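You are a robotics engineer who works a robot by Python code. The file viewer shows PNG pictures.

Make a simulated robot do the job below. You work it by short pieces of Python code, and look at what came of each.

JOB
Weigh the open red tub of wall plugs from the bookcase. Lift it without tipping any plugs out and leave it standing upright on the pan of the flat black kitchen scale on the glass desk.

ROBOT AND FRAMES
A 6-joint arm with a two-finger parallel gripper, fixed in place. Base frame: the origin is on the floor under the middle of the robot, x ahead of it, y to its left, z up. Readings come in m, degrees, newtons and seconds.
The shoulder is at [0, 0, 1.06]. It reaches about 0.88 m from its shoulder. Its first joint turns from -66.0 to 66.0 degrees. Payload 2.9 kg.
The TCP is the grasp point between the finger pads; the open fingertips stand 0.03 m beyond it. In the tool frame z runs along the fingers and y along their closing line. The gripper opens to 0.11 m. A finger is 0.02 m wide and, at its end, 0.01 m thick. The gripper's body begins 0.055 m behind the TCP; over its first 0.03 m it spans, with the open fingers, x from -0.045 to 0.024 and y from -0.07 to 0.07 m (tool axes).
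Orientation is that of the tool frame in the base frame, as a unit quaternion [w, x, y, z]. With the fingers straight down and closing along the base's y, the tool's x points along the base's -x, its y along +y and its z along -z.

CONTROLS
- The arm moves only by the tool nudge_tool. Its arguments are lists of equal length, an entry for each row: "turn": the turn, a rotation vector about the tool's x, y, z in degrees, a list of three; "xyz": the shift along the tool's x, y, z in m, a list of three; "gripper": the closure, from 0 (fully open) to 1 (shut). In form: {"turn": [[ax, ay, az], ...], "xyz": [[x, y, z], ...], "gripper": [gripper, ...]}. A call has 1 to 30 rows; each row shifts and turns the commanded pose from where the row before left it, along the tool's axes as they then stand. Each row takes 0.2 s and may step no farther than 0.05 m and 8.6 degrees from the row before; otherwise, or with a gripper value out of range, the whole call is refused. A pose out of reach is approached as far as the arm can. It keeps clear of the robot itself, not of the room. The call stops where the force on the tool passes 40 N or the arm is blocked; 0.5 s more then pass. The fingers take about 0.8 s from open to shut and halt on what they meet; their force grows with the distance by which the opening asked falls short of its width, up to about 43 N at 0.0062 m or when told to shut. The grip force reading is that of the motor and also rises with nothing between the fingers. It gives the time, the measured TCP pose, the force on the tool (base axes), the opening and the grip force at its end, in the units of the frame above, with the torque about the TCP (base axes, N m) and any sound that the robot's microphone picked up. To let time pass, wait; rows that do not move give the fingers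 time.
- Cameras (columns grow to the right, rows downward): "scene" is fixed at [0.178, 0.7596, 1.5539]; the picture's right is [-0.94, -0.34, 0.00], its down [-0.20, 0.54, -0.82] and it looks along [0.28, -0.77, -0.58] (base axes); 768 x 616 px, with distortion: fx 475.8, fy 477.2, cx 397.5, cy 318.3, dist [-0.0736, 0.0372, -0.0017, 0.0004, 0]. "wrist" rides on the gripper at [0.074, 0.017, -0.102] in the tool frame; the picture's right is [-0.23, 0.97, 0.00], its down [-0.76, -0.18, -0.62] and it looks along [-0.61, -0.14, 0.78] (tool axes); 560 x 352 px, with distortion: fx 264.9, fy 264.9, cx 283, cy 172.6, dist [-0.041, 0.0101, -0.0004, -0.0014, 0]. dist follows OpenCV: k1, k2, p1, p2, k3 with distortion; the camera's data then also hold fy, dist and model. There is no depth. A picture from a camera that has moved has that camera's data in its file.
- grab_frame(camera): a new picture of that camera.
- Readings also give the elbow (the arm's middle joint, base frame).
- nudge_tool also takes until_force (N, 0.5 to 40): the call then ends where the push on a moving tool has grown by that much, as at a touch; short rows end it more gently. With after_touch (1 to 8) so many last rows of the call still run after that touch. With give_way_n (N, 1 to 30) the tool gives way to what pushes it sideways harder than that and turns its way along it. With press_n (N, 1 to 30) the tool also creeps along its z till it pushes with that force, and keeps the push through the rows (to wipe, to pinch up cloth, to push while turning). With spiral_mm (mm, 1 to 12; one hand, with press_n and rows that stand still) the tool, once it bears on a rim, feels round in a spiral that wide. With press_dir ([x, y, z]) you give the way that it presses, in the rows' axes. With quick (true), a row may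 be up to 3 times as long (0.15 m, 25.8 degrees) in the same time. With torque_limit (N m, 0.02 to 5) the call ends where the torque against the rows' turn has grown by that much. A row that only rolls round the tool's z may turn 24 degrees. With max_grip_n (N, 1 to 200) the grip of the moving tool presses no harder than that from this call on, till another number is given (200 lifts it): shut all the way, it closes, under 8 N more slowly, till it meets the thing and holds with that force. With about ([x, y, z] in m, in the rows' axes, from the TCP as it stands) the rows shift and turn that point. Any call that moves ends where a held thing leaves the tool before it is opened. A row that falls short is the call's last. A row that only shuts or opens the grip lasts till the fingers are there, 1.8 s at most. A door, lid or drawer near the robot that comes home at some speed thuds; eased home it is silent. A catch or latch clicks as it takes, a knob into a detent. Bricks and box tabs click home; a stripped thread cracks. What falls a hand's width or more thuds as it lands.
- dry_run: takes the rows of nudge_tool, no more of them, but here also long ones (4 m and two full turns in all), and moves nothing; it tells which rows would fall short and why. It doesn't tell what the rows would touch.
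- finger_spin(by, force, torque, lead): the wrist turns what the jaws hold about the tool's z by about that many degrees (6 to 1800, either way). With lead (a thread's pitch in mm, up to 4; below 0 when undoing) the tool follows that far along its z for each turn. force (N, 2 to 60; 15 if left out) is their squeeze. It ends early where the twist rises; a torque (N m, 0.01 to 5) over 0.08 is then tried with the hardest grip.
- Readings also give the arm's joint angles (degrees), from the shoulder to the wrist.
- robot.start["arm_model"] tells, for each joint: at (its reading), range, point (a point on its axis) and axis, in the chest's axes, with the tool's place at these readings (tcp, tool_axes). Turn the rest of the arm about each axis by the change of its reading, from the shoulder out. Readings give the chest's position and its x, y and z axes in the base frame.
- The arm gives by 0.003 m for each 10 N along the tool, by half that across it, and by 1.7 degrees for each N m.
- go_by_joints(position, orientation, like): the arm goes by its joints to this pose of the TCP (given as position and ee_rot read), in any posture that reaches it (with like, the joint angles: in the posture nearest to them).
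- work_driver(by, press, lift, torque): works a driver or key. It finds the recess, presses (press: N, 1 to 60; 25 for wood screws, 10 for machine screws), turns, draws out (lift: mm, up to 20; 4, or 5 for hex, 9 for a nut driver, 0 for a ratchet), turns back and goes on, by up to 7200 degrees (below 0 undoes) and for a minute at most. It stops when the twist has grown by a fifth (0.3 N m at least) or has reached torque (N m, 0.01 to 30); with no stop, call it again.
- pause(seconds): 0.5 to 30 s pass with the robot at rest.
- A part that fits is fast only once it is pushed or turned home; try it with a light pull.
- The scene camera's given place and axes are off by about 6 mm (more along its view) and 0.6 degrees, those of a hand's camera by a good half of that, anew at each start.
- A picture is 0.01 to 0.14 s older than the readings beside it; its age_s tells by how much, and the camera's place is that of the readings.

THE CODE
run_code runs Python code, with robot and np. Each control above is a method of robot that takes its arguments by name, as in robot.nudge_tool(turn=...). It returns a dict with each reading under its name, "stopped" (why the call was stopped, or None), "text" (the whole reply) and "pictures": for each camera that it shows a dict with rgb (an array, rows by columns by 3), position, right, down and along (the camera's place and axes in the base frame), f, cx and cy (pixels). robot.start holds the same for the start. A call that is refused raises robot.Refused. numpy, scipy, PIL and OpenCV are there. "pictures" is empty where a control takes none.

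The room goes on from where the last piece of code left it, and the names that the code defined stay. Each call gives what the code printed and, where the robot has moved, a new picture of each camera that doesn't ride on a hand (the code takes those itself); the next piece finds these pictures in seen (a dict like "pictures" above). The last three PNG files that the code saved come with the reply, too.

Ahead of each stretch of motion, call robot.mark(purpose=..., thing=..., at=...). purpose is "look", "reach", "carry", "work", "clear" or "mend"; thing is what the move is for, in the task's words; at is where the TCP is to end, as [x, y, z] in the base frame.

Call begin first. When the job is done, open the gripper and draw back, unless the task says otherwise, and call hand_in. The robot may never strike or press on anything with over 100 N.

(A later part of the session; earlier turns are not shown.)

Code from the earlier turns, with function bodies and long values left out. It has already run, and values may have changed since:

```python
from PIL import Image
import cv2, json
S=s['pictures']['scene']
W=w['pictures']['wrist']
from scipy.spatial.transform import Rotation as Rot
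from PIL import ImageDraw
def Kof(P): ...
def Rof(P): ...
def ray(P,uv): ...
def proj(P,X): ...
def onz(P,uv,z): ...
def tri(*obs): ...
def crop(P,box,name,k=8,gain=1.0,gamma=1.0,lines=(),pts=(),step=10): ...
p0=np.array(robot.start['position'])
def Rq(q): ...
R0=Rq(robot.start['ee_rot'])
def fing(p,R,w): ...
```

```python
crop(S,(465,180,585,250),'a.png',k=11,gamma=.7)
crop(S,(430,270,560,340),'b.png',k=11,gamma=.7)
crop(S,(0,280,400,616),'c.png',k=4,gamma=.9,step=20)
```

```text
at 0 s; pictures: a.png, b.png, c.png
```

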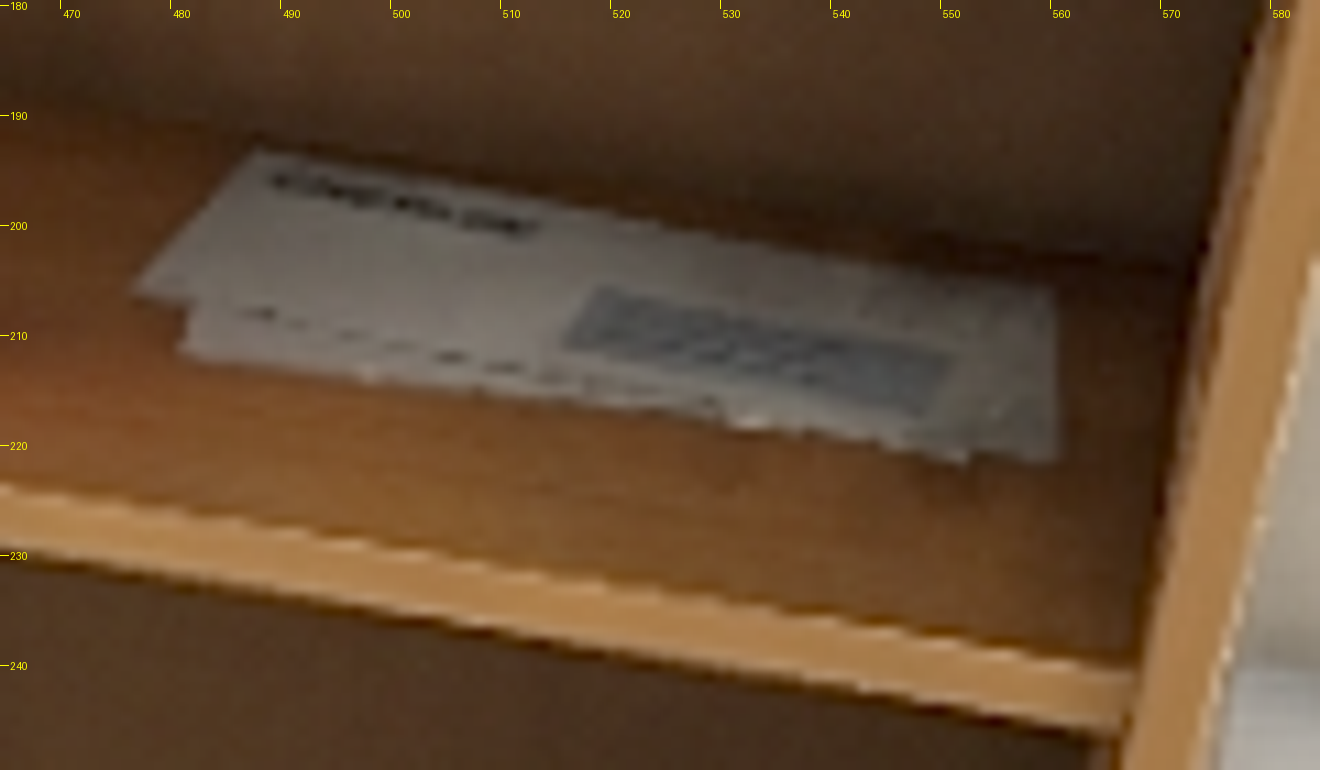

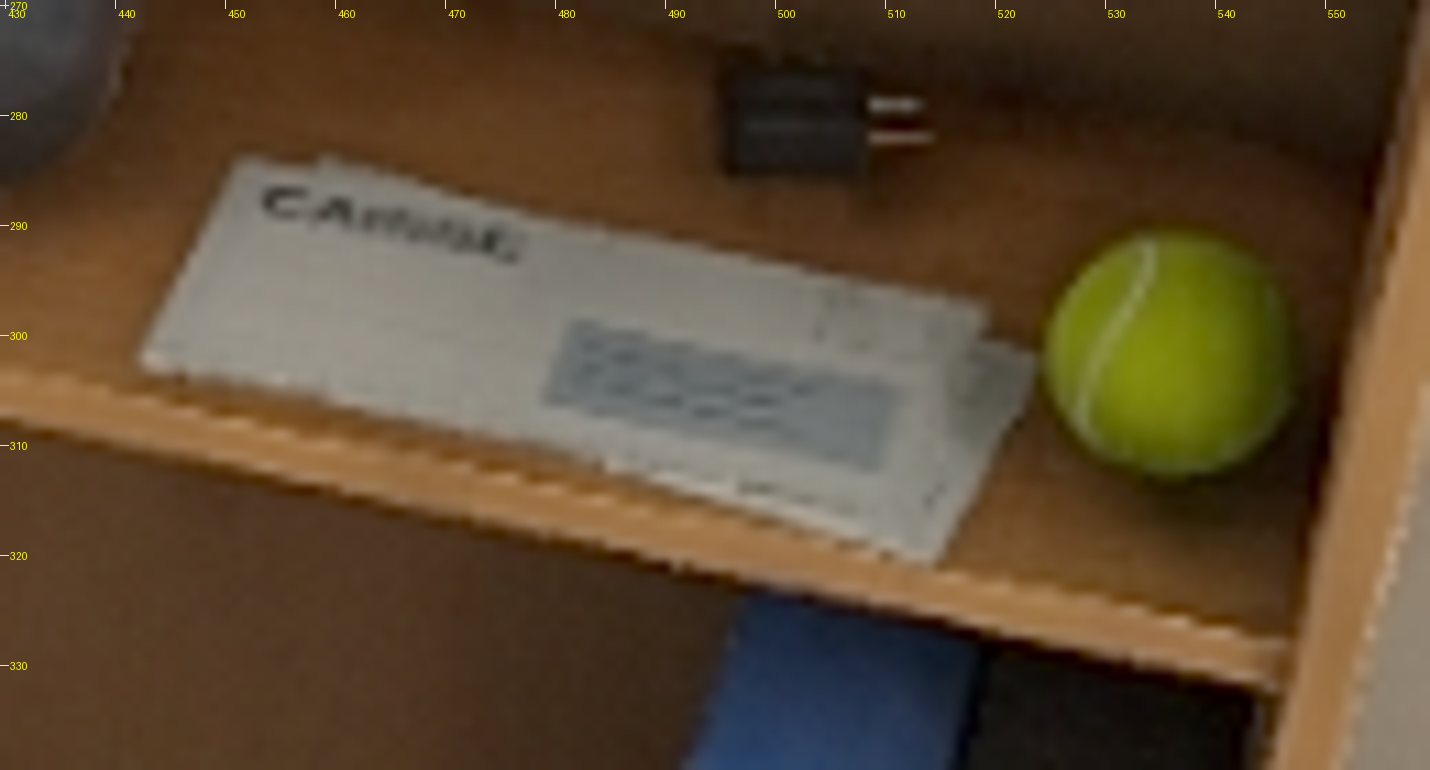

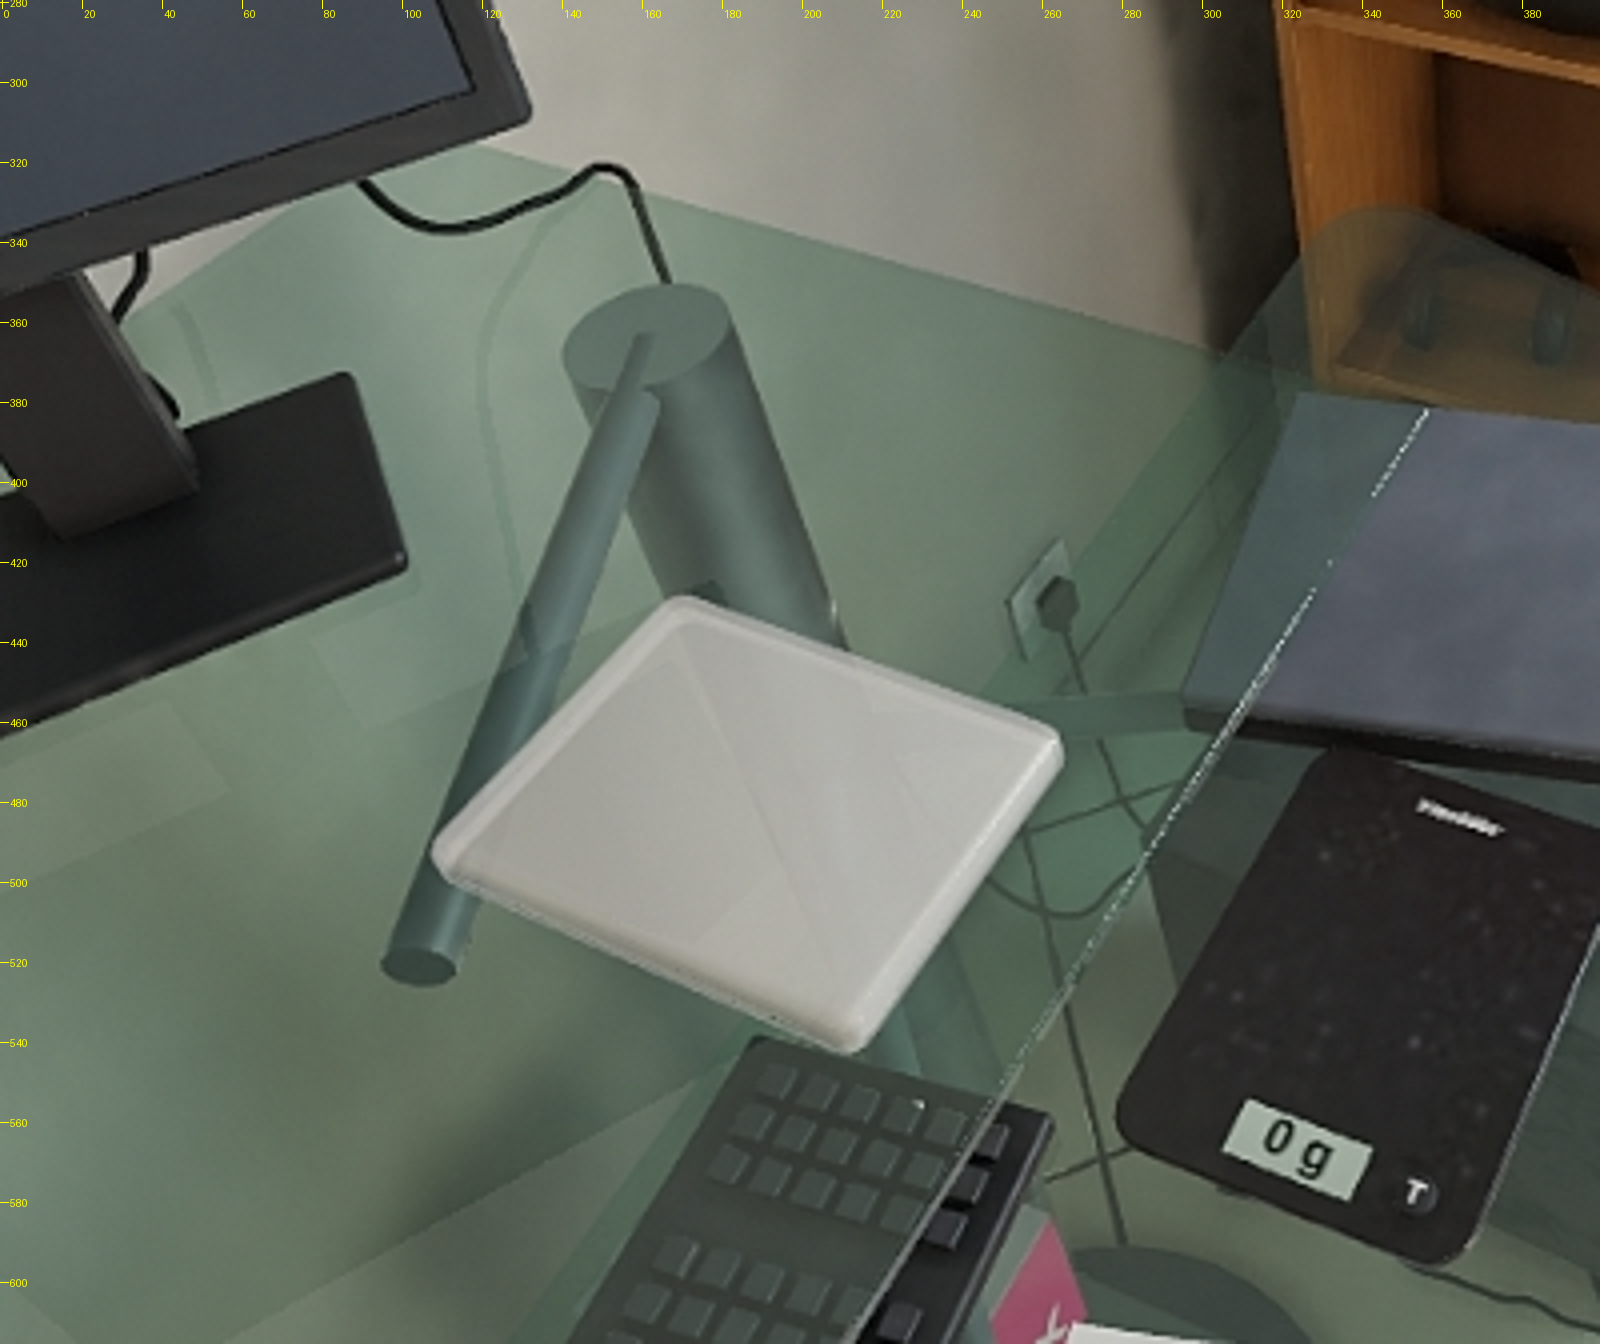

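```python
from scipy.optimize import least_squares
def adj(P,x):
    Q=dict(P); R=Rof(P)@Rot.from_rotvec(x[3:6]).as_matrix()
    Q['position']=P['position']+Rof(P)@x[:3]; Q['right'],Q['down'],Q['along']=R.T; return Q
pairs={'tubtop':((436,180.3),(237,210)),'tubbot':((434.5,218.7),(244,171)),
'e1':((480.7,211.5),(176.3,135.2)),'e2':((552.5,221.3),(106,19)),'e3':((560.8,221.3),(91,5.3)),'w1':((515.5,211),(130,93.7)),'w2':((549,217.5),(101,32.8)),
'e4':((442,302.5),(244.7,101)),'e5':((514,320.7),(219.5,10)),'w3':((478.7,306),(225,63.7)),'w4':((481.7,298.3),(209.5,67)),'w5':((509.3,312.5),(211,23.8)),'w6':((511.5,304.3),(194.5,28)),
'sh':((324,280),(282,195.5)),'lap1':((295.5,455),(499.3,94)),'lap2':((463,393),(388,1.5)),'logo1':((354,480.7),(512.3,38.5)),'logo2':((375,487.3),(518.3,18))}
names=list(pairs); X0=np.array([tri((S,a),(W,b))[0] for a,b in pairs.values()])
ax=np.array([.7101,.7041,0])
def res(x):
    s=adj(S,x[:6]);w=adj(W,x[6:12]);t=x[12:16];X=x[16:].reshape(-1,3)
    r=[x[:3]/np.array([.005,.005,.009]),x[3:6]/np.radians(.6),x[6:9]/.003,x[9:12]/np.radians(.35)]
    r.append((proj(s,X)-np.array([v[0] for v in pairs.values()])).ravel()/.6)
    r.append((proj(w,X)-np.array([v[1] for v in pairs.values()])).ravel()/.6)
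    r.append((proj(s,p0+R0@[0,.063,.03])[0]-(526.7,139.5))/.8)
    r.append((proj(s,p0+R0@[.01,-.055,.03])[0]-(539,124.8))/.8)
    r.append((proj(s,np.array([0,-.0005,1.06])+t[0]*ax)[0]-(627,333.2))/1)
    r.append((proj(s,np.array([0.0643,-0.0654,1.4172])+t[1]*ax)[0]-(653,98.5))/1)
    r.append((proj(s,[0,0,t[2]])[0]-(541.5,584))/1.5)
    r.append((proj(s,[0,0,t[3]])[0]-(622,389))/1.5)
    for v,uv in [((.01,-.055,.03),(186.7,138)),((-.01,-.055,.03),(200.3,163)),((.01,.055,.03),(380.7,96.5)),((-.01,.055,.03),(380.7,128))]:
        r.append((proj(w,p0+R0@np.array(v))[0]-uv)/1.5)
    z=X[:,2]; i=[names.index(n) for n in('e1','e2','e3','w1','w2','tubbot')]; r.append((z[i]-z[i].mean())/.002)
    i=[names.index(n) for n in('e4','e5','w3','w4','w5','w6','sh')]; r.append((z[i]-z[i].mean())/.002)
    return np.concatenate(r)
sol=least_squares(res,np.r_[np.zeros(12),.04,.04,.08,.93,X0.ravel()],x_scale='jac',loss='soft_l1')
print(sol.cost,sol.x[:3],np.degrees(sol.x[3:6]),sol.x[6:9],np.degrees(sol.x[9:12]),sol.x[12:16])
xs,xw=sol.x[:6],sol.x[6:12]
S1=adj(S,xs);W1=adj(W,xw)
for n in names: print(n,tri((S1,pairs[n][0]),(W1,pairs[n][1])))
X=dict(zip(names,sol.x[16:].reshape(-1,3)))
zt=X['tubtop'][2]; zs=X['tubbot'][2]
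C=np.array([onz(S1,uv,zt) for uv in[(436,180.7),(462.5,171.8),(420,157.5),(393.5,166.3)]]);print(C,np.linalg.norm(C-np.roll(C,1,0),axis=1))
C=np.array([onz(S1,uv,zs) for uv in[(434.5,219.3),(459.5,208.3),(394.3,202.5)]]);print(C,np.linalg.norm(C-np.roll(C,1,0),axis=1))
print('wrist edges',[onz(W1,uv,zt) for uv in[(186,202),(235,209.3),(237.3,221)]],[onz(W1,uv,zs) for uv in[(202,162.8),(241,169.3)]])
print('shelf edge',[onz(S1,uv,zs) for uv in[(316,200),(567.5,240.5)]],[onz(W1,uv,zs) for uv in[(222,120),(260,217),(168,0)]])
zk=X['logo1'][2]
print('scale',np.array([onz(S1,uv,zk) for uv in[(331,463),(409,489),(363,600),(275,563),(324,567),(353.5,577.5)]]))
```

```text
14.743488539815338 [-0.0005 -0.0059  0.0019] [-1.2306 -0.2424 -0.1959] [ 0.0004 -0.0024  0.    ] [-0.3057 -0.1101 -0.003 ] [0.0451 0.0369 0.0829 0.909 ]
tubtop (array([ 0.5081, -0.413 ,  1.1076]), [0.0, 0.0])
tubbot (array([ 0.5076, -0.4134,  0.9991]), [0.0004, 0.0004])
e1 (array([ 0.3993, -0.5106,  0.9969]), [0.0001, 0.0001])
e2 (array([ 0.1993, -0.5193,  0.9968]), [0.0004, 0.0004])
e3 (array([ 0.1784, -0.5299,  0.9958]), [0.0004, 0.0004])
w1 (array([ 0.3066, -0.5489,  0.9975]), [0.0001, 0.0001])
w2 (array([ 0.212 , -0.5366,  0.9987]), [0.0008, 0.0008])
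e4 (array([ 0.4763, -0.4363,  0.7124]), [0.0002, 0.0002])
e5 (array([ 0.2486, -0.4232,  0.7102]), [0.0005, 0.0005])
w3 (array([ 0.3645, -0.4528,  0.7161]), [0.0009, 0.0009])
w4 (array([ 0.3636, -0.4948,  0.7177]), [0.0, 0.0])
w5 (array([ 0.2695, -0.4523,  0.7156]), [0.0006, 0.0006])
w6 (array([ 0.2692, -0.4936,  0.7185]), [0.0004, 0.0004])
sh (array([ 0.8749, -0.4214,  0.7092]), [0.008, 0.008])
lap1 (array([0.5958, 0.2503, 0.7447]), [0.0009, 0.0009])
lap2 (array([ 0.3134, -0.0486,  0.7425]), [0.0001, 0.0001])
logo1 (array([0.4594, 0.2552, 0.7307]), [0.0004, 0.0004])
logo2 (array([0.4138, 0.2552, 0.7321]), [0.0002, 0.0002])
[[ 0.5074 -0.4105  1.1074]
 [ 0.459  -0.5012  1.1074]
 [ 0.6055 -0.5749  1.1074]
 [ 0.6511 -0.4757  1.1074]] [0.1578 0.1028 0.164  0.1091]
[[ 0.5065 -0.411   0.9982]
 [ 0.4607 -0.5073  0.9982]
 [ 0.6507 -0.48    0.9982]] [0.1598 0.1067 0.192 ]
wrist edges [array([ 0.4702, -0.4909,  1.1074]), array([ 0.5057, -0.4158,  1.1074]), array([ 0.5357, -0.4222,  1.1074])] [array([ 0.4694, -0.4895,  0.9982]), array([ 0.5031, -0.4184,  0.9982])]
shelf edge [array([ 0.8766, -0.4172,  0.9982]), array([ 0.1519, -0.4131,  0.9982])] [array([ 0.389 , -0.4151,  0.9982]), array([ 0.6513, -0.4215,  0.9982]), array([ 0.1994, -0.4204,  0.9982])]
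scale [[0.5223 0.2332 0.7308]
 [0.3499 0.2344 0.7308]
 [0.351  0.4592 0.7308]
 [0.5193 0.4577 0.7308]
 [0.4361 0.433  0.7308]
 [0.3808 0.4312 0.7308]]
at 0 s; pictures: none, as the robot has not moved
```

```python
def ony(P,uv,y):
    o,d=ray(P,uv); return o+d*(y-o[1])/d[1]
print('upper shelf',[ony(S1,uv,-.417) for uv in[(400,137),(490,146),(400,130),(588,149.3),(587.5,156.5)]])
print('right side',[ony(S1,uv,-.41) for uv in[(568,240),(575,240)]])
Ws=[robot.grab_frame(camera='wrist')['pictures']['wrist']['rgb'].astype(float) for _ in range(4)]
Wm=dict(W1);Wm['rgb']=np.mean(Ws,0)
a=Wm['rgb'][0:260,320:560]
g=(a[...,1]+3)/(a[...,0]+3); g=cv2.GaussianBlur(g,(0,0),.8)
g=np.clip((g-.95)/.35,0,1)
Image.fromarray(cv2.applyColorMap((g*255).astype(np.uint8),cv2.COLORMAP_TURBO)[...,::-1]).resize((1200,1300),Image.BICUBIC).save('a.png')
crop(Wm,(320,0,560,260),'b.png',k=5,gamma=1.2,gain=1.9)
for z in(.73,.8,.85,.9): print(z,[onz(S1,uv,z) for uv in[(356.5,382),(260,538),(210,615)]],proj(W1,[onz(S1,uv,z) for uv in[(356.5,382),(310,457),(260,538)]]).round(1).tolist())
```

```text
upper shelf [array([ 0.6104, -0.417 ,  1.2075]), array([ 0.3774, -0.417 ,  1.2098]), array([ 0.6105, -0.417 ,  1.225 ]), array([ 0.1522, -0.417 ,  1.2284]), array([ 0.1498, -0.417 ,  1.2122])]
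right side [array([ 0.1511, -0.41  ,  1.0013]), array([ 0.1344, -0.41  ,  1.0044])]
0.73 [array([ 0.572 , -0.0056,  0.73  ]), array([0.5698, 0.4275, 0.73  ]), array([0.5726, 0.5694, 0.73  ])] [[401.8, 102.5], [492.3, 84.1], [569.4, 68.2]]
0.8 [array([0.5389, 0.0587, 0.8   ]), array([0.5368, 0.4552, 0.8   ]), array([0.5394, 0.5851, 0.8   ])] [[438.5, 96.9], [532.6, 77.8], [614.5, 60.7]]
0.85 [array([0.5152, 0.1047, 0.85  ]), array([0.5133, 0.475 , 0.85  ]), array([0.5157, 0.5963, 0.85  ])] [[470.6, 92.0], [568.3, 72.2], [656.2, 53.6]]
0.9 [array([0.4915, 0.1506, 0.9   ]), array([0.4897, 0.4948, 0.9   ]), array([0.492 , 0.6075, 0.9   ])] [[509.4, 86.1], [612.7, 65.0], [711.5, 43.7]]
at 0 s; pictures: a.png, b.png
```

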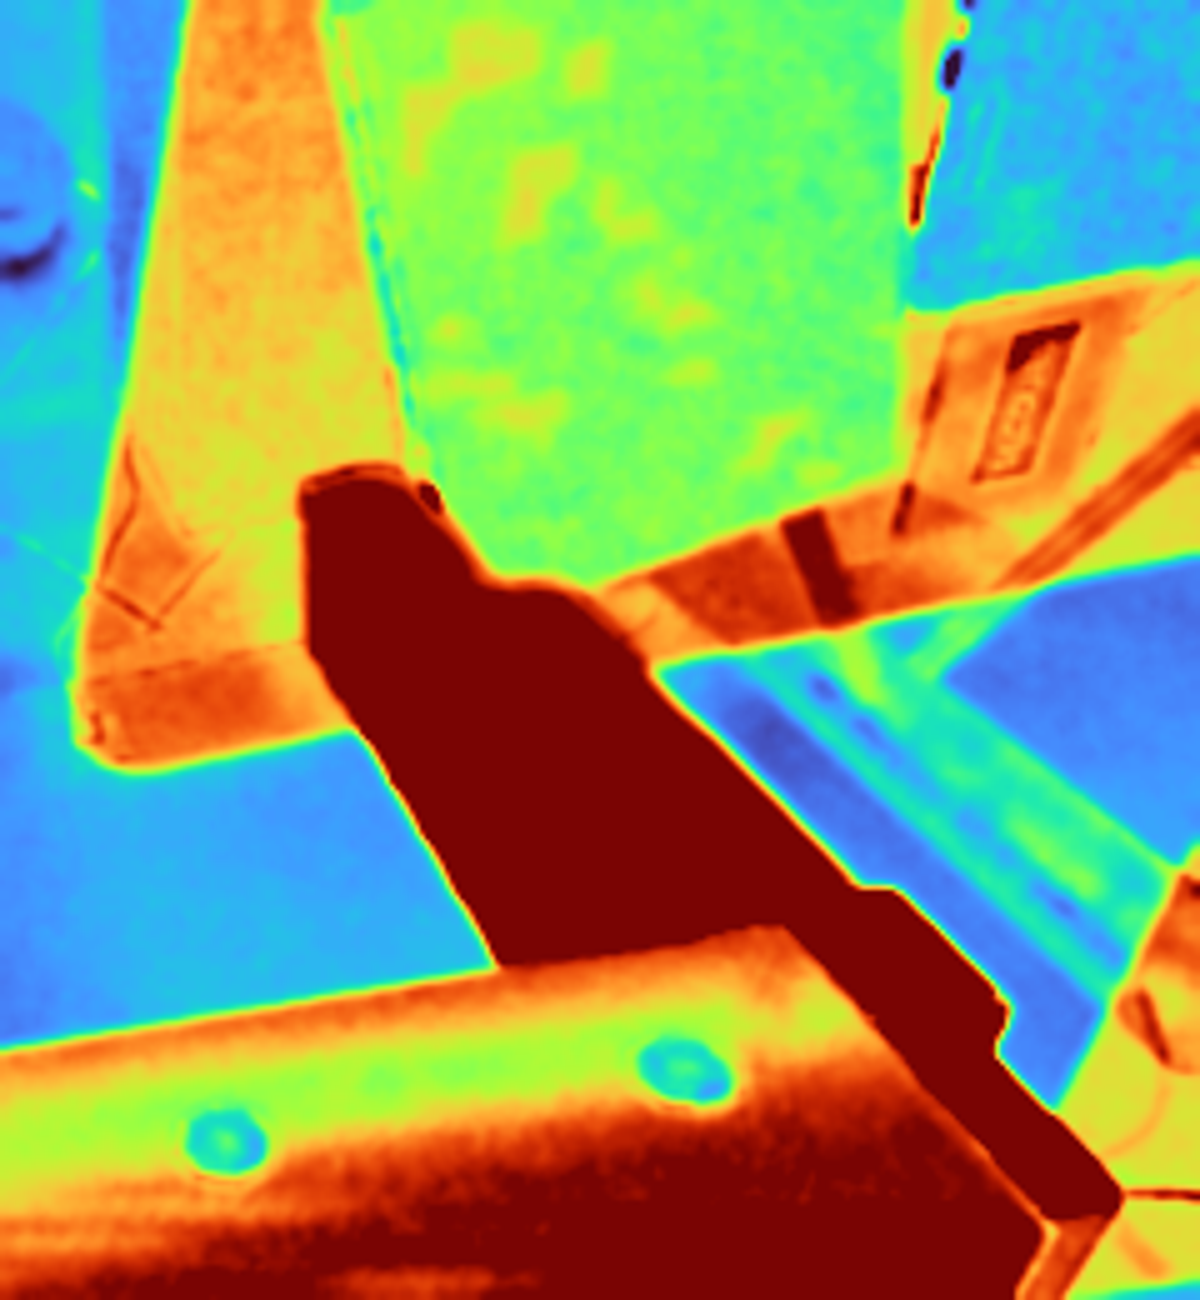

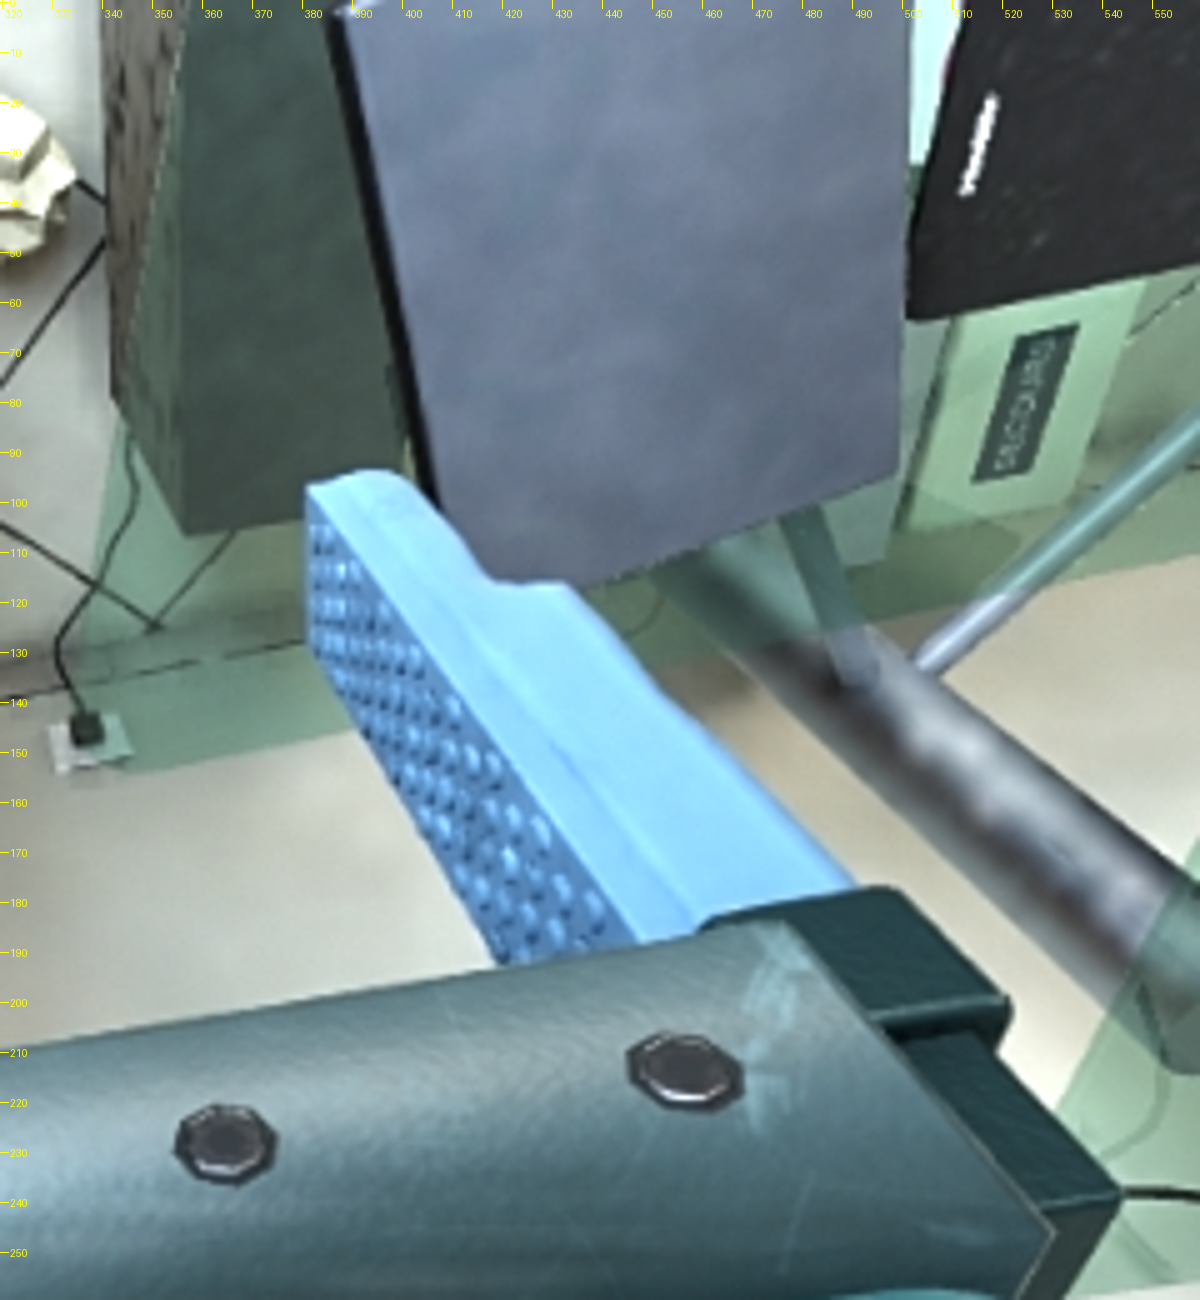

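```python
def plane(P,a,b):
    o,d1=ray(P,a);_,d2=ray(P,b);n=np.cross(d1,d2);n/=np.linalg.norm(n);return n,n@o
def onpl(P,uv,pl):
    o,d=ray(P,uv);return o+d*(pl[1]-pl[0]@o)/(pl[0]@d)
pl=plane(S1,(122,316.5),(303,367))
print([onpl(W1,uv,pl) for uv in[(559,168),(531.5,220)]])
pl=plane(W1,(559,168),(531.5,220))
print([onpl(S1,uv,pl) for uv in[(122,316.5),(303,367),(356.5,382)]])
print('post top',tri((S1,(161,363.5)),(W1,(563,205))),'cable',tri((S1,(158,326)),(W1,(541,203))))
print('desk corner',tri((S1,(343,331)),(W1,(341,152))))
for z in(.95,1,1.05): print(z,np.array([onz(S1,uv,z) for uv in[(356.5,382),(260,538),(210,615),(265,466),(213,543),(122,316.5),(101,420),(88,373)]]))
print('desk front',np.array([onz(S1,uv,.715) for uv in[(480,395),(470,500),(457,610),(343,331),(130,612),(436,560)]]))
```

```text
[array([0.6549, 0.2367, 0.9945]), array([0.8248, 0.2374, 0.9953])]
[array([0.9702, 0.238 , 0.996 ]), array([0.5502, 0.2363, 0.9941]), array([0.4474, 0.2363, 0.9932])]
post top (array([0.8034, 0.3122, 0.9828]), [0.0018, 0.0018]) cable (array([0.8169, 0.2655, 0.9986]), [0.0355, 0.0355])
desk corner (array([ 0.7005, -0.188 ,  0.7243]), [0.0043, 0.0043])
0.95 [[0.4678 0.1966 0.95  ]
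 [0.4662 0.5146 0.95  ]
 [0.4683 0.6188 0.95  ]
 [0.5233 0.4129 0.95  ]
 [0.5208 0.5437 0.95  ]
 [1.0348 0.1957 0.95  ]
 [0.8362 0.4366 0.95  ]
 [0.9548 0.3581 0.95  ]]
1 [[0.4442 0.2426 1.    ]
 [0.4427 0.5344 1.    ]
 [0.4445 0.63   1.    ]
 [0.4951 0.4411 1.    ]
 [0.4928 0.5611 1.    ]
 [0.9645 0.2417 1.    ]
 [0.7822 0.4629 1.    ]
 [0.891  0.3908 1.    ]]
1.05 [[0.4205 0.2885 1.05  ]
 [0.4191 0.5542 1.05  ]
 [0.4208 0.6412 1.05  ]
 [0.4668 0.4692 1.05  ]
 [0.4648 0.5785 1.05  ]
 [0.8942 0.2877 1.05  ]
 [0.7282 0.4891 1.05  ]
 [0.8273 0.4235 1.05  ]]
desk front [[ 0.277  -0.0835  0.715 ]
 [ 0.2315  0.2063  0.715 ]
 [ 0.2024  0.4139  0.715 ]
 [ 0.7013 -0.1954  0.715 ]
 [ 0.7066  0.6109  0.715 ]
 [ 0.2595  0.3451  0.715 ]]
at 0 s; pictures: none, as the robot has not moved
```

```python
from scipy.ndimage import map_coordinates
Sm=dict(S1);Sm['rgb']=np.mean([robot.grab_frame(camera='scene')['pictures']['scene']['rgb'].astype(float) for _ in range(4)],0)
def edgepts(P,a,b,n=10,h=3.5,lo=.15,hi=.85):
    a=np.array(a,float);b=np.array(b,float);t=(b-a)/np.linalg.norm(b-a);nr=np.array([-t[1],t[0]]);out=[]
    s=np.arange(-h,h+.01,.1)
    for f in np.linspace(lo,hi,n):
        c=a+f*(b-a);pr=0
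        for o in(-1,0,1):
            q=c+o*t+s[:,None]*nr
            pr=pr+np.stack([map_coordinates(P['rgb'][...,k].astype(float),[q[:,1],q[:,0]],order=3) for k in range(3)],1)/3
        g=np.linalg.norm(np.gradient(pr,axis=0),axis=1);g=np.clip(g-.5*g.max(),0,None)
        out.append(c+(g@s/g.sum())*nr)
    return np.array(out)
def corners(x):
    cx,cy,yaw,L,Wd,z0,z1,tp=x;u=np.array([np.cos(yaw),np.sin(yaw),0]);v=np.array([-u[1],u[0],0]);c=np.array([cx,cy,0]);D={}
    for n,(a,b) in dict(A=(-1,1),B=(-1,-1),C=(1,-1),D=(1,1)).items():
        D[n]=c+a*L/2*u+b*Wd/2*v+[0,0,z1];D[n.lower()]=c+a*(L/2-tp)*u+b*(Wd/2-tp)*v+[0,0,z0]
    return D
sp=dict(A=(436,180.7),B=(461.8,171.8),C=(420,157.5),D=(394.3,166.3),a=(434.5,219.3),b=(459,208.3),d=(394.5,202.5))
obs=[(Sm,e,edgepts(Sm,sp[e[0]],sp[e[1]],h=2.5)) for e in('AB','BC','CD','DA','ab','da','Bb','Dd')]
obs+=[(Wm,'AB',edgepts(Wm,(237,210),(186,202))),(Wm,'ab',edgepts(Wm,(240,169.3),(202,162.8)))]
def eres(x,obs,r=.005,th=.002):
    D=corners(x);out=[];c=np.array([x[0],x[1],0])
    for P,e,pts in obs:
        a,b=D[e[0]].copy(),D[e[1]].copy()
        if e[0].lower()==e[1]:
            u=np.array([np.cos(x[2]),np.sin(x[2]),0]);v=np.array([-u[1],u[0],0])
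            sh=-r*(np.sign((a-c)@u)*u+np.sign((a-c)@v)*v)
            d=a-P['position'];n=np.array([-d[1],d[0],0]);n/=np.linalg.norm(n);n*=np.sign(n@(a-c));a+=sh+r*n;b+=sh+r*n
        elif e in('AB','DA'):
            m=(a+b)/2-c;m[2]=0;m/=np.linalg.norm(m);a-=th*m*.5;b-=th*m*.5
        n=np.cross(a-P['position'],b-P['position']);n/=np.linalg.norm(n)
        out.append(np.array([n@ray(P,p)[1] for p in pts])*P['f'])
    return out
for r in(0,.005,.01):
    f=least_squares(lambda x:np.concatenate(eres(x,obs,r)),[.556,-.49,-.44,.158,.105,.998,1.107,0],x_scale='jac',loss='soft_l1',f_scale=.3)
    print(r,f.x,np.degrees(f.x[2]),f.cost,[round(e.mean(),2) for e in eres(f.x,obs,r)])
    if r==.005: tub=f.x
def tublines(x):
    D=corners(x);return [np.linspace(D[e[0]],D[e[1]],8) for e in('AB','BC','CD','DA','ab','bc','cd','da','Aa','Bb','Cc','Dd')]
crop(Sm,(380,145,480,230),'a.png',k=12,gamma=.7,lines=tublines(tub))
```

```text
0 [ 0.556  -0.4939 -0.4434  0.1596  0.1079  0.9963  1.1065  0.0022] -25.407193915756302 4.950696805497378 [np.float64(0.08), np.float64(0.09), np.float64(-0.01), np.float64(-0.28), np.float64(0.28), np.float64(0.7), np.float64(0.07), np.float64(-0.01), np.float64(0.17), np.float64(-0.22)]
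0.005 [ 0.5569 -0.4965 -0.442   0.1612  0.1097  0.9965  1.1056  0.001 ] -25.324515364497433 4.931341187137442 [np.float64(-0.02), np.float64(-0.01), np.float64(-0.1), np.float64(-0.41), np.float64(0.29), np.float64(0.71), np.float64(-0.01), np.float64(0.03), np.float64(0.19), np.float64(-0.24)]
0.01 [ 0.5577 -0.4992 -0.4406  0.1628  0.1119  0.9965  1.1046 -0.0001] -25.24209095588322 5.454864497497241 [np.float64(-0.13), np.float64(-0.14), np.float64(-0.2), np.float64(-0.58), np.float64(0.3), np.float64(0.69), np.float64(-0.07), np.float64(0.05), np.float64(0.19), np.float64(-0.23)]
at 0 s; pictures: a.png
```

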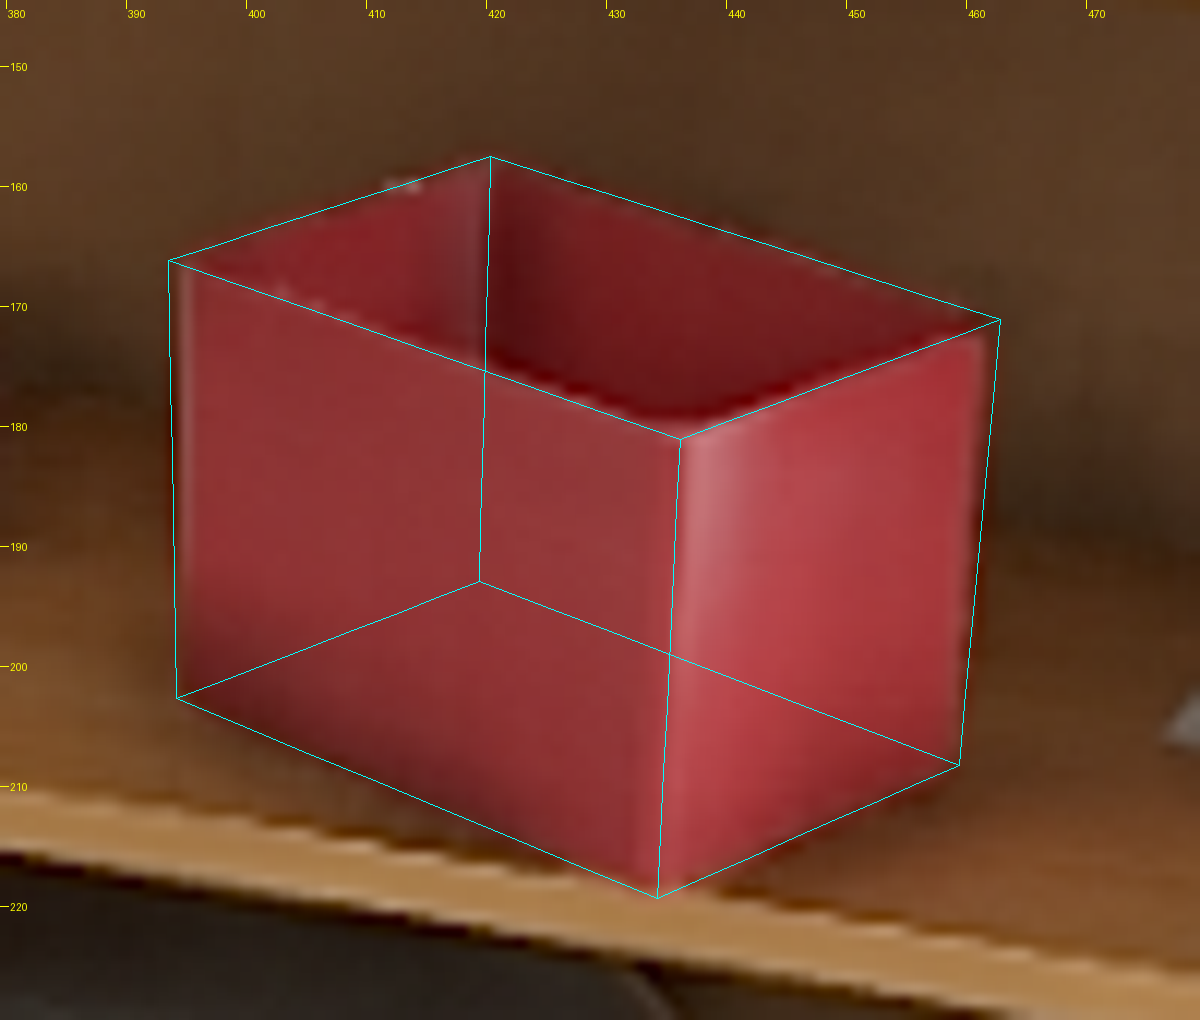

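```python
def tool(Xw,p=p0,R=R0): return (np.array(Xw)-p)@R
def onty(P,uv,y,p=p0,R=R0): 
    n=R[:,1]; return tool(onpl(P,uv,(n,n@p+y)),p,R)
def ontx(P,uv,x,p=p0,R=R0): 
    n=R[:,0]; return tool(onpl(P,uv,(n,n@p+x)),p,R)
print('wrist: plate corners',[ontx(W1,uv,.024) for uv in[(93,245),(475,184),(53,305),(530,246)]])
print('wrist: carriage',[ontx(W1,uv,.012) for uv in[(461,184),(498,178),(521,201),(543,238),(120,237),(93,239)]])
print('finger outer',[ontx(W1,uv,.01) for uv in[(400,95),(417,116),(433,117),(490,176)]])
print('body near face',[onty(S1,uv,.06) for uv in[(525,62),(549,62),(523,80),(547,81),(522,89),(546,92)]])
for y in(0,.02,.04):print('box',y,[onty(S1,uv,y) for uv in[(516,64),(514,82.5),(518,62)]])
print('neck',[onty(S1,uv,0) for uv in[(525.5,48),(560,50),(526,57),(558,58),(528,38),(562,40),(530,27),(562,30),(532,5)]])
print('cam',[onty(S1,uv,.02) for uv in[(576,57),(584,49),(597,58),(587,67)]])
crop(Sm,(490,0,720,140),'a.png',k=6,gamma=.6)
crop(Wm,(170,185,250,240),'b.png',k=12,gamma=.45,gain=1.5)
```

```text
wrist: plate corners [array([ 0.024 , -0.0529, -0.0553]), array([ 0.024 ,  0.0536, -0.0554]), array([ 0.024 , -0.0532, -0.0733]), array([ 0.024 ,  0.0541, -0.0734])]
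wrist: carriage [array([ 0.012 ,  0.0585, -0.0433]), array([ 0.012 ,  0.0691, -0.0434]), array([ 0.012 ,  0.0693, -0.0532]), array([ 0.012 ,  0.0666, -0.065 ]), array([ 0.012 , -0.0589, -0.0423]), array([ 0.012 , -0.0715, -0.0411])]
finger outer [array([0.01  , 0.0639, 0.0264]), array([0.01  , 0.0634, 0.0032]), array([ 0.01  ,  0.0689, -0.0001]), array([ 0.01  ,  0.0692, -0.0401])]
body near face [array([-0.0243,  0.06  , -0.1051]), array([ 0.0176,  0.06  , -0.1078]), array([-0.0236,  0.06  , -0.0751]), array([ 0.0195,  0.06  , -0.0767]), array([-0.0231,  0.06  , -0.0597]), array([ 0.0209,  0.06  , -0.0581])]
box 0 [array([-0.0481,  0.    , -0.0921]), array([-0.0474, -0.    , -0.0591]), array([-0.0448, -0.    , -0.0958])]
box 0.02 [array([-0.0454,  0.02  , -0.095 ]), array([-0.0447,  0.02  , -0.0626]), array([-0.0421,  0.02  , -0.0987])]
box 0.04 [array([-0.0427,  0.04  , -0.0979]), array([-0.042 ,  0.04  , -0.0662]), array([-0.0395,  0.04  , -0.1015])]
neck [array([-0.0341,  0.    , -0.1205]), array([ 0.0293, -0.    , -0.1207]), array([-0.0309,  0.    , -0.1054]), array([ 0.0282, -0.    , -0.1073]), array([-0.032 ,  0.    , -0.1373]), array([ 0.0298,  0.    , -0.1371]), array([-0.0311, -0.    , -0.1553]), array([ 0.0268,  0.    , -0.153 ]), array([-0.0329,  0.    , -0.1899])]
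cam [array([ 0.0606,  0.02  , -0.1134]), array([ 0.0717,  0.02  , -0.127 ]), array([ 0.097 ,  0.02  , -0.1141]), array([ 0.0831,  0.02  , -0.0985])]
at 0 s; pictures: a.png, b.png
```

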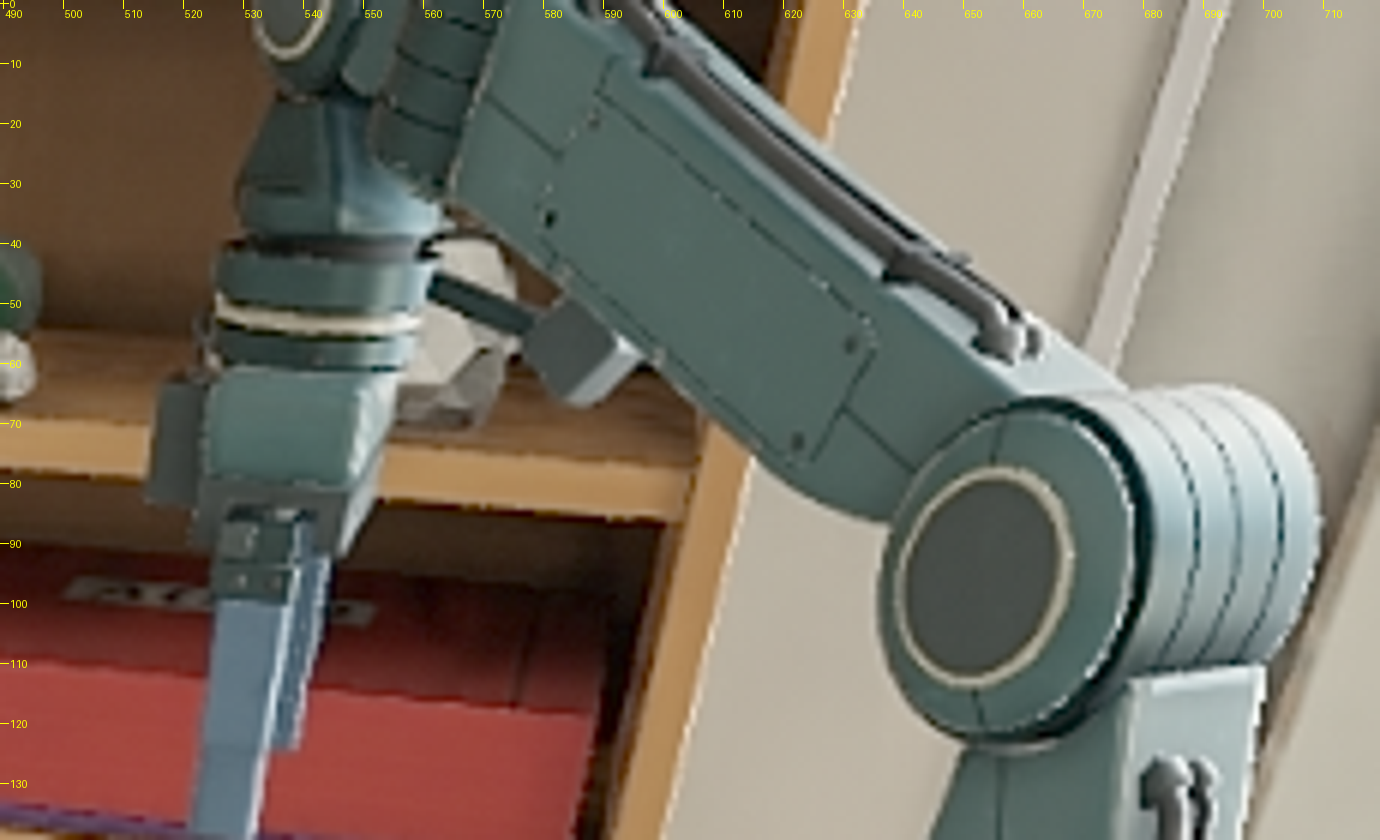

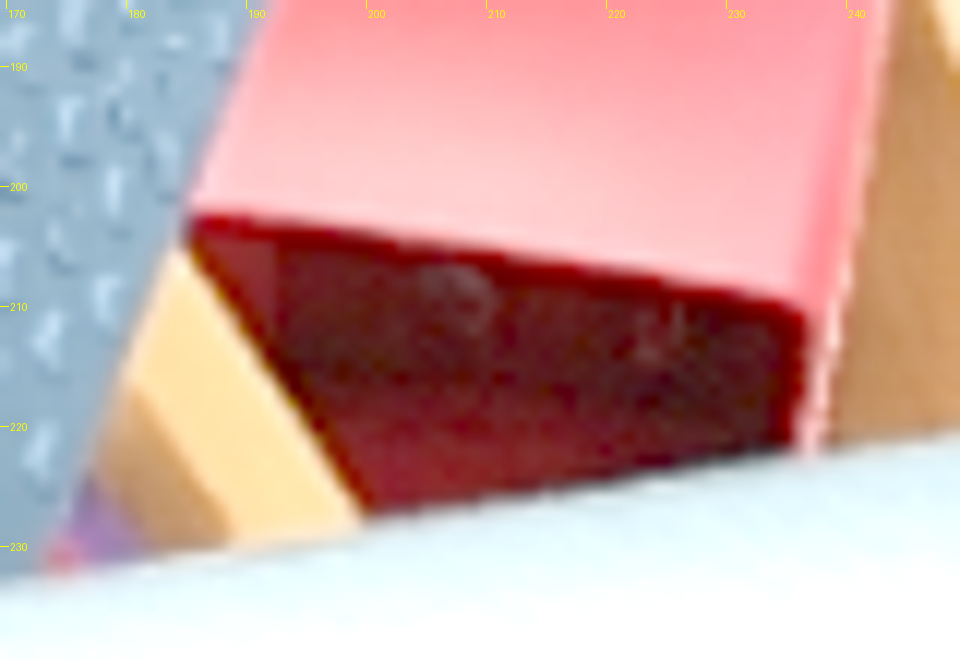

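```python
AM=robot.start['arm_model'];chest=np.array(robot.start['chest position'])
q_at=np.array(AM['at']);rng=np.array(AM['range']);idx=[0,1,3,4,5,6]
def fk(q):
    R=np.eye(3);t=np.zeros(3);pts=[]
    for i in range(7):
        a=np.array(AM['axis'][i]);p=np.array(AM['point'][i]);pts.append(R@p+t+chest)
        if i==2: continue
        Ri=Rot.from_rotvec(a/np.linalg.norm(a)*np.radians(q[i]-q_at[i])).as_matrix()
        t=t+R@(p-Ri@p);R=R@Ri
    return R@np.array(AM['tcp'])+t+chest,R@np.array(AM['tool_axes']).T,np.array(pts)
def ik(p,R,q0):
    def f(x):
        q=np.zeros(7);q[idx]=x;a,B,_=fk(q);return np.r_[(a-p)*5,Rot.from_matrix(B.T@R).as_rotvec()]
    s=least_squares(f,np.clip(np.array(q0)[idx],rng[idx,0]+.1,rng[idx,1]-.1),bounds=(rng[idx,0],rng[idx,1]))
    q=np.zeros(7);q[idx]=s.x;return q,np.linalg.norm(s.fun)
def Rhp(h,th):
    h,th=np.radians([h,th]);z=np.array([np.cos(h)*np.cos(th),np.sin(h)*np.cos(th),-np.sin(th)]);y=np.array([-np.sin(h),np.cos(h),0]);return np.stack([np.cross(y,z),y,z],1)
def boxp(x,y,z,st=.005):
    g=[np.linspace(a,b,max(2,int((b-a)/st)+1)) for a,b in(x,y,z)];P=np.stack(np.meshgrid(*g),-1).reshape(-1,3)
    m=np.zeros(len(P),bool)
    for k,(a,b) in enumerate((x,y,z)): m|=np.isclose(P[:,k],a)|np.isclose(P[:,k],b)
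    return P[m]
an=np.linspace(0,2*np.pi,36,endpoint=False)
sph=np.array([[np.cos(a)*np.sin(b),np.sin(a)*np.sin(b),np.cos(b)] for a in an for b in np.linspace(0,np.pi,15)])
def hand(w): return dict(fin=np.r_[boxp((-.01,.01),(w/2,w/2+.014),(-.042,.03),.002),boxp((-.01,.01),(-w/2-.014,-w/2),(-.042,.03),.002)],
 car=np.r_[boxp((-.013,.013),(w/2,w/2+.016),(-.055,-.041),.002),boxp((-.013,.013),(-w/2-.016,-w/2),(-.055,-.041),.002)],
 body=boxp((-.024,.024),(-.057,.057),(-.108,-.055)),box=boxp((-.046,-.024),(-.04,.04),(-.1,-.058)),
 neck=np.array([[.033*np.cos(a),.033*np.sin(a),z] for a in an for z in np.linspace(-.2,-.105,20)]),wrist=sph*.043+[0,0,-.201],cam=boxp((.06,.099),(-.003,.04),(-.13,-.096)))
def dbox(P,lo,hi):
    d=np.maximum(np.array(lo)-P,P-np.array(hi));return np.linalg.norm(np.maximum(d,0),axis=1)+np.minimum(d.max(1),0)
def tubframe(x):
    u=np.array([np.cos(x[2]),np.sin(x[2]),0]);v=np.array([-u[1],u[0],0]);return corners(x)['A'],np.stack([u,v,[0,0,1]],1)
def clear(p,R,w,x):
    A,T=tubframe(x);o={}
    for n,H in hand(w).items():
        P=H@R.T+p;Q=(P-A)@T
        o[n]=(round(1e3*dbox(P,(.13,-.8,1.207),(.9,-.415,2)).min()),round(1e3*dbox(Q,(0,-x[4],-.11),(.003,0,0)).min()))
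    return o
A,T=tubframe(tub);hd=np.degrees(tub[2]);print(A)
for th,s0,z0 in[(25,.05,-.006),(30,.05,-.010),(30,.045,-.008),(33,.047,-.011),(35,.045,-.012),(40,.042,-.014)]:
    p=A+T@[s0,-.001,z0];R=Rhp(hd,th);q,e=ik(p,R,[42,30,0,90,0,0,0]);print(th,s0,z0,q.round(0),round(e,4),clear(p,R,.03,tub))
for h in(0,10,20,45,70,80,90):
    R=Rhp(h,32);u=np.array([np.cos(np.radians(h)),np.sin(np.radians(h)),0]);p=np.array([.435,.325,.83])-.033*u+.054*R[:,1]
    print(h,[(q.round(0),round(e,3)) for q,e in [ik(p,R,[-30,40,0,120,a,b,0]) for a,b in((0,-40),(60,40),(-60,40))]])
```

```text
[ 0.5075 -0.4124  1.1056]
25 0.05 -0.006 [ 45.  38.   0.  85. -17.  -7. -10.] 0.0 {'fin': (81, 5), 'car': (72, 2), 'body': (40, 8), 'box': (23, 41), 'neck': (25, 57), 'wrist': (19, 111), 'cam': (114, 62)}
30 0.05 -0.01 [ 44.  39.   0.  82. -16.   1.  -9.] 0.0 {'fin': (82, 6), 'car': (73, 2), 'body': (37, 7), 'box': (22, 41), 'neck': (18, 57), 'wrist': (13, 111), 'cam': (106, 63)}
30 0.045 -0.008 [ 44.  38.   0.  83. -16.   1. -10.] 0.0 {'fin': (80, 4), 'car': (71, 1), 'body': (35, 12), 'box': (20, 42), 'neck': (18, 62), 'wrist': (15, 116), 'cam': (105, 68)}
33 0.047 -0.011 [ 44.  38.   0.  81. -16.   5.  -9.] 0.0 {'fin': (81, 5), 'car': (72, 2), 'body': (33, 10), 'box': (19, 42), 'neck': (13, 60), 'wrist': (11, 114), 'cam': (100, 66)}
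35 0.045 -0.012 [ 44.  38.   0.  80. -15.   8.  -9.] 0.0 {'fin': (81, 4), 'car': (71, 1), 'body': (32, 12), 'box': (18, 42), 'neck': (11, 61), 'wrist': (10, 115), 'cam': (97, 68)}
40 0.042 -0.014 [ 44.  39.   0.  77. -14.  16.  -8.] 0.0 {'fin': (81, 4), 'car': (70, 2), 'body': (28, 14), 'box': (16, 43), 'neck': (5, 64), 'wrist': (7, 118), 'cam': (88, 70)}
0 [(array([-64.,  61.,   0., 103.,  51., -13.,  62.]), np.float64(0.021)), (array([-64.,  61.,   0., 103.,  51., -13.,  62.]), np.float64(0.021)), (array([-64.,  61.,   0., 103.,  51., -13.,  62.]), np.float64(0.021))]
10 [(array([-63.,  60.,   0., 111.,  48., -25.,  60.]), np.float64(0.0)), (array([-63.,  60.,   0., 111.,  48., -25.,  60.]), np.float64(0.0)), (array([-63.,  60.,   0., 111.,  48., -25.,  60.]), np.float64(0.0))]
20 [(array([-60.,  58.,   0., 118.,  43., -37.,  54.]), np.float64(0.0)), (array([-60.,  58.,   0., 118.,  43., -37.,  54.]), np.float64(0.0)), (array([-60.,  58.,   0., 118.,  43., -37.,  54.]), np.float64(0.0))]
45 [(array([-39.,  55.,   0., 127., -10., -59., -11.]), np.float64(0.0)), (array([-39.,  55.,   0., 127., -10., -59., -11.]), np.float64(0.0)), (array([-39.,  55.,   0., 127., -10., -59., -11.]), np.float64(0.0))]
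70 [(array([-18.,  59.,   0., 124., -53., -33., -70.]), np.float64(0.0)), (array([-18.,  59.,   0., 124., -53., -33., -70.]), np.float64(0.0)), (array([-18.,  59.,   0., 124., -53., -33., -70.]), np.float64(0.0))]
80 [(array([-14.,  59.,   0., 119., -55., -19., -75.]), np.float64(0.0)), (array([-14.,  59.,   0., 119., -55., -19., -75.]), np.float64(0.0)), (array([-14.,  59.,   0., 119., -55., -19., -75.]), np.float64(0.0))]
90 [(array([-10.,  60.,   0., 113., -57.,  -5., -79.]), np.float64(0.0)), (array([-10.,  60.,   0., 113., -57.,  -5., -79.]), np.float64(0.0)), (array([-10.,  60.,   0., 113., -57.,  -5., -79.]), np.float64(0.0))]
at 0 s; pictures: none, as the robot has not moved
```

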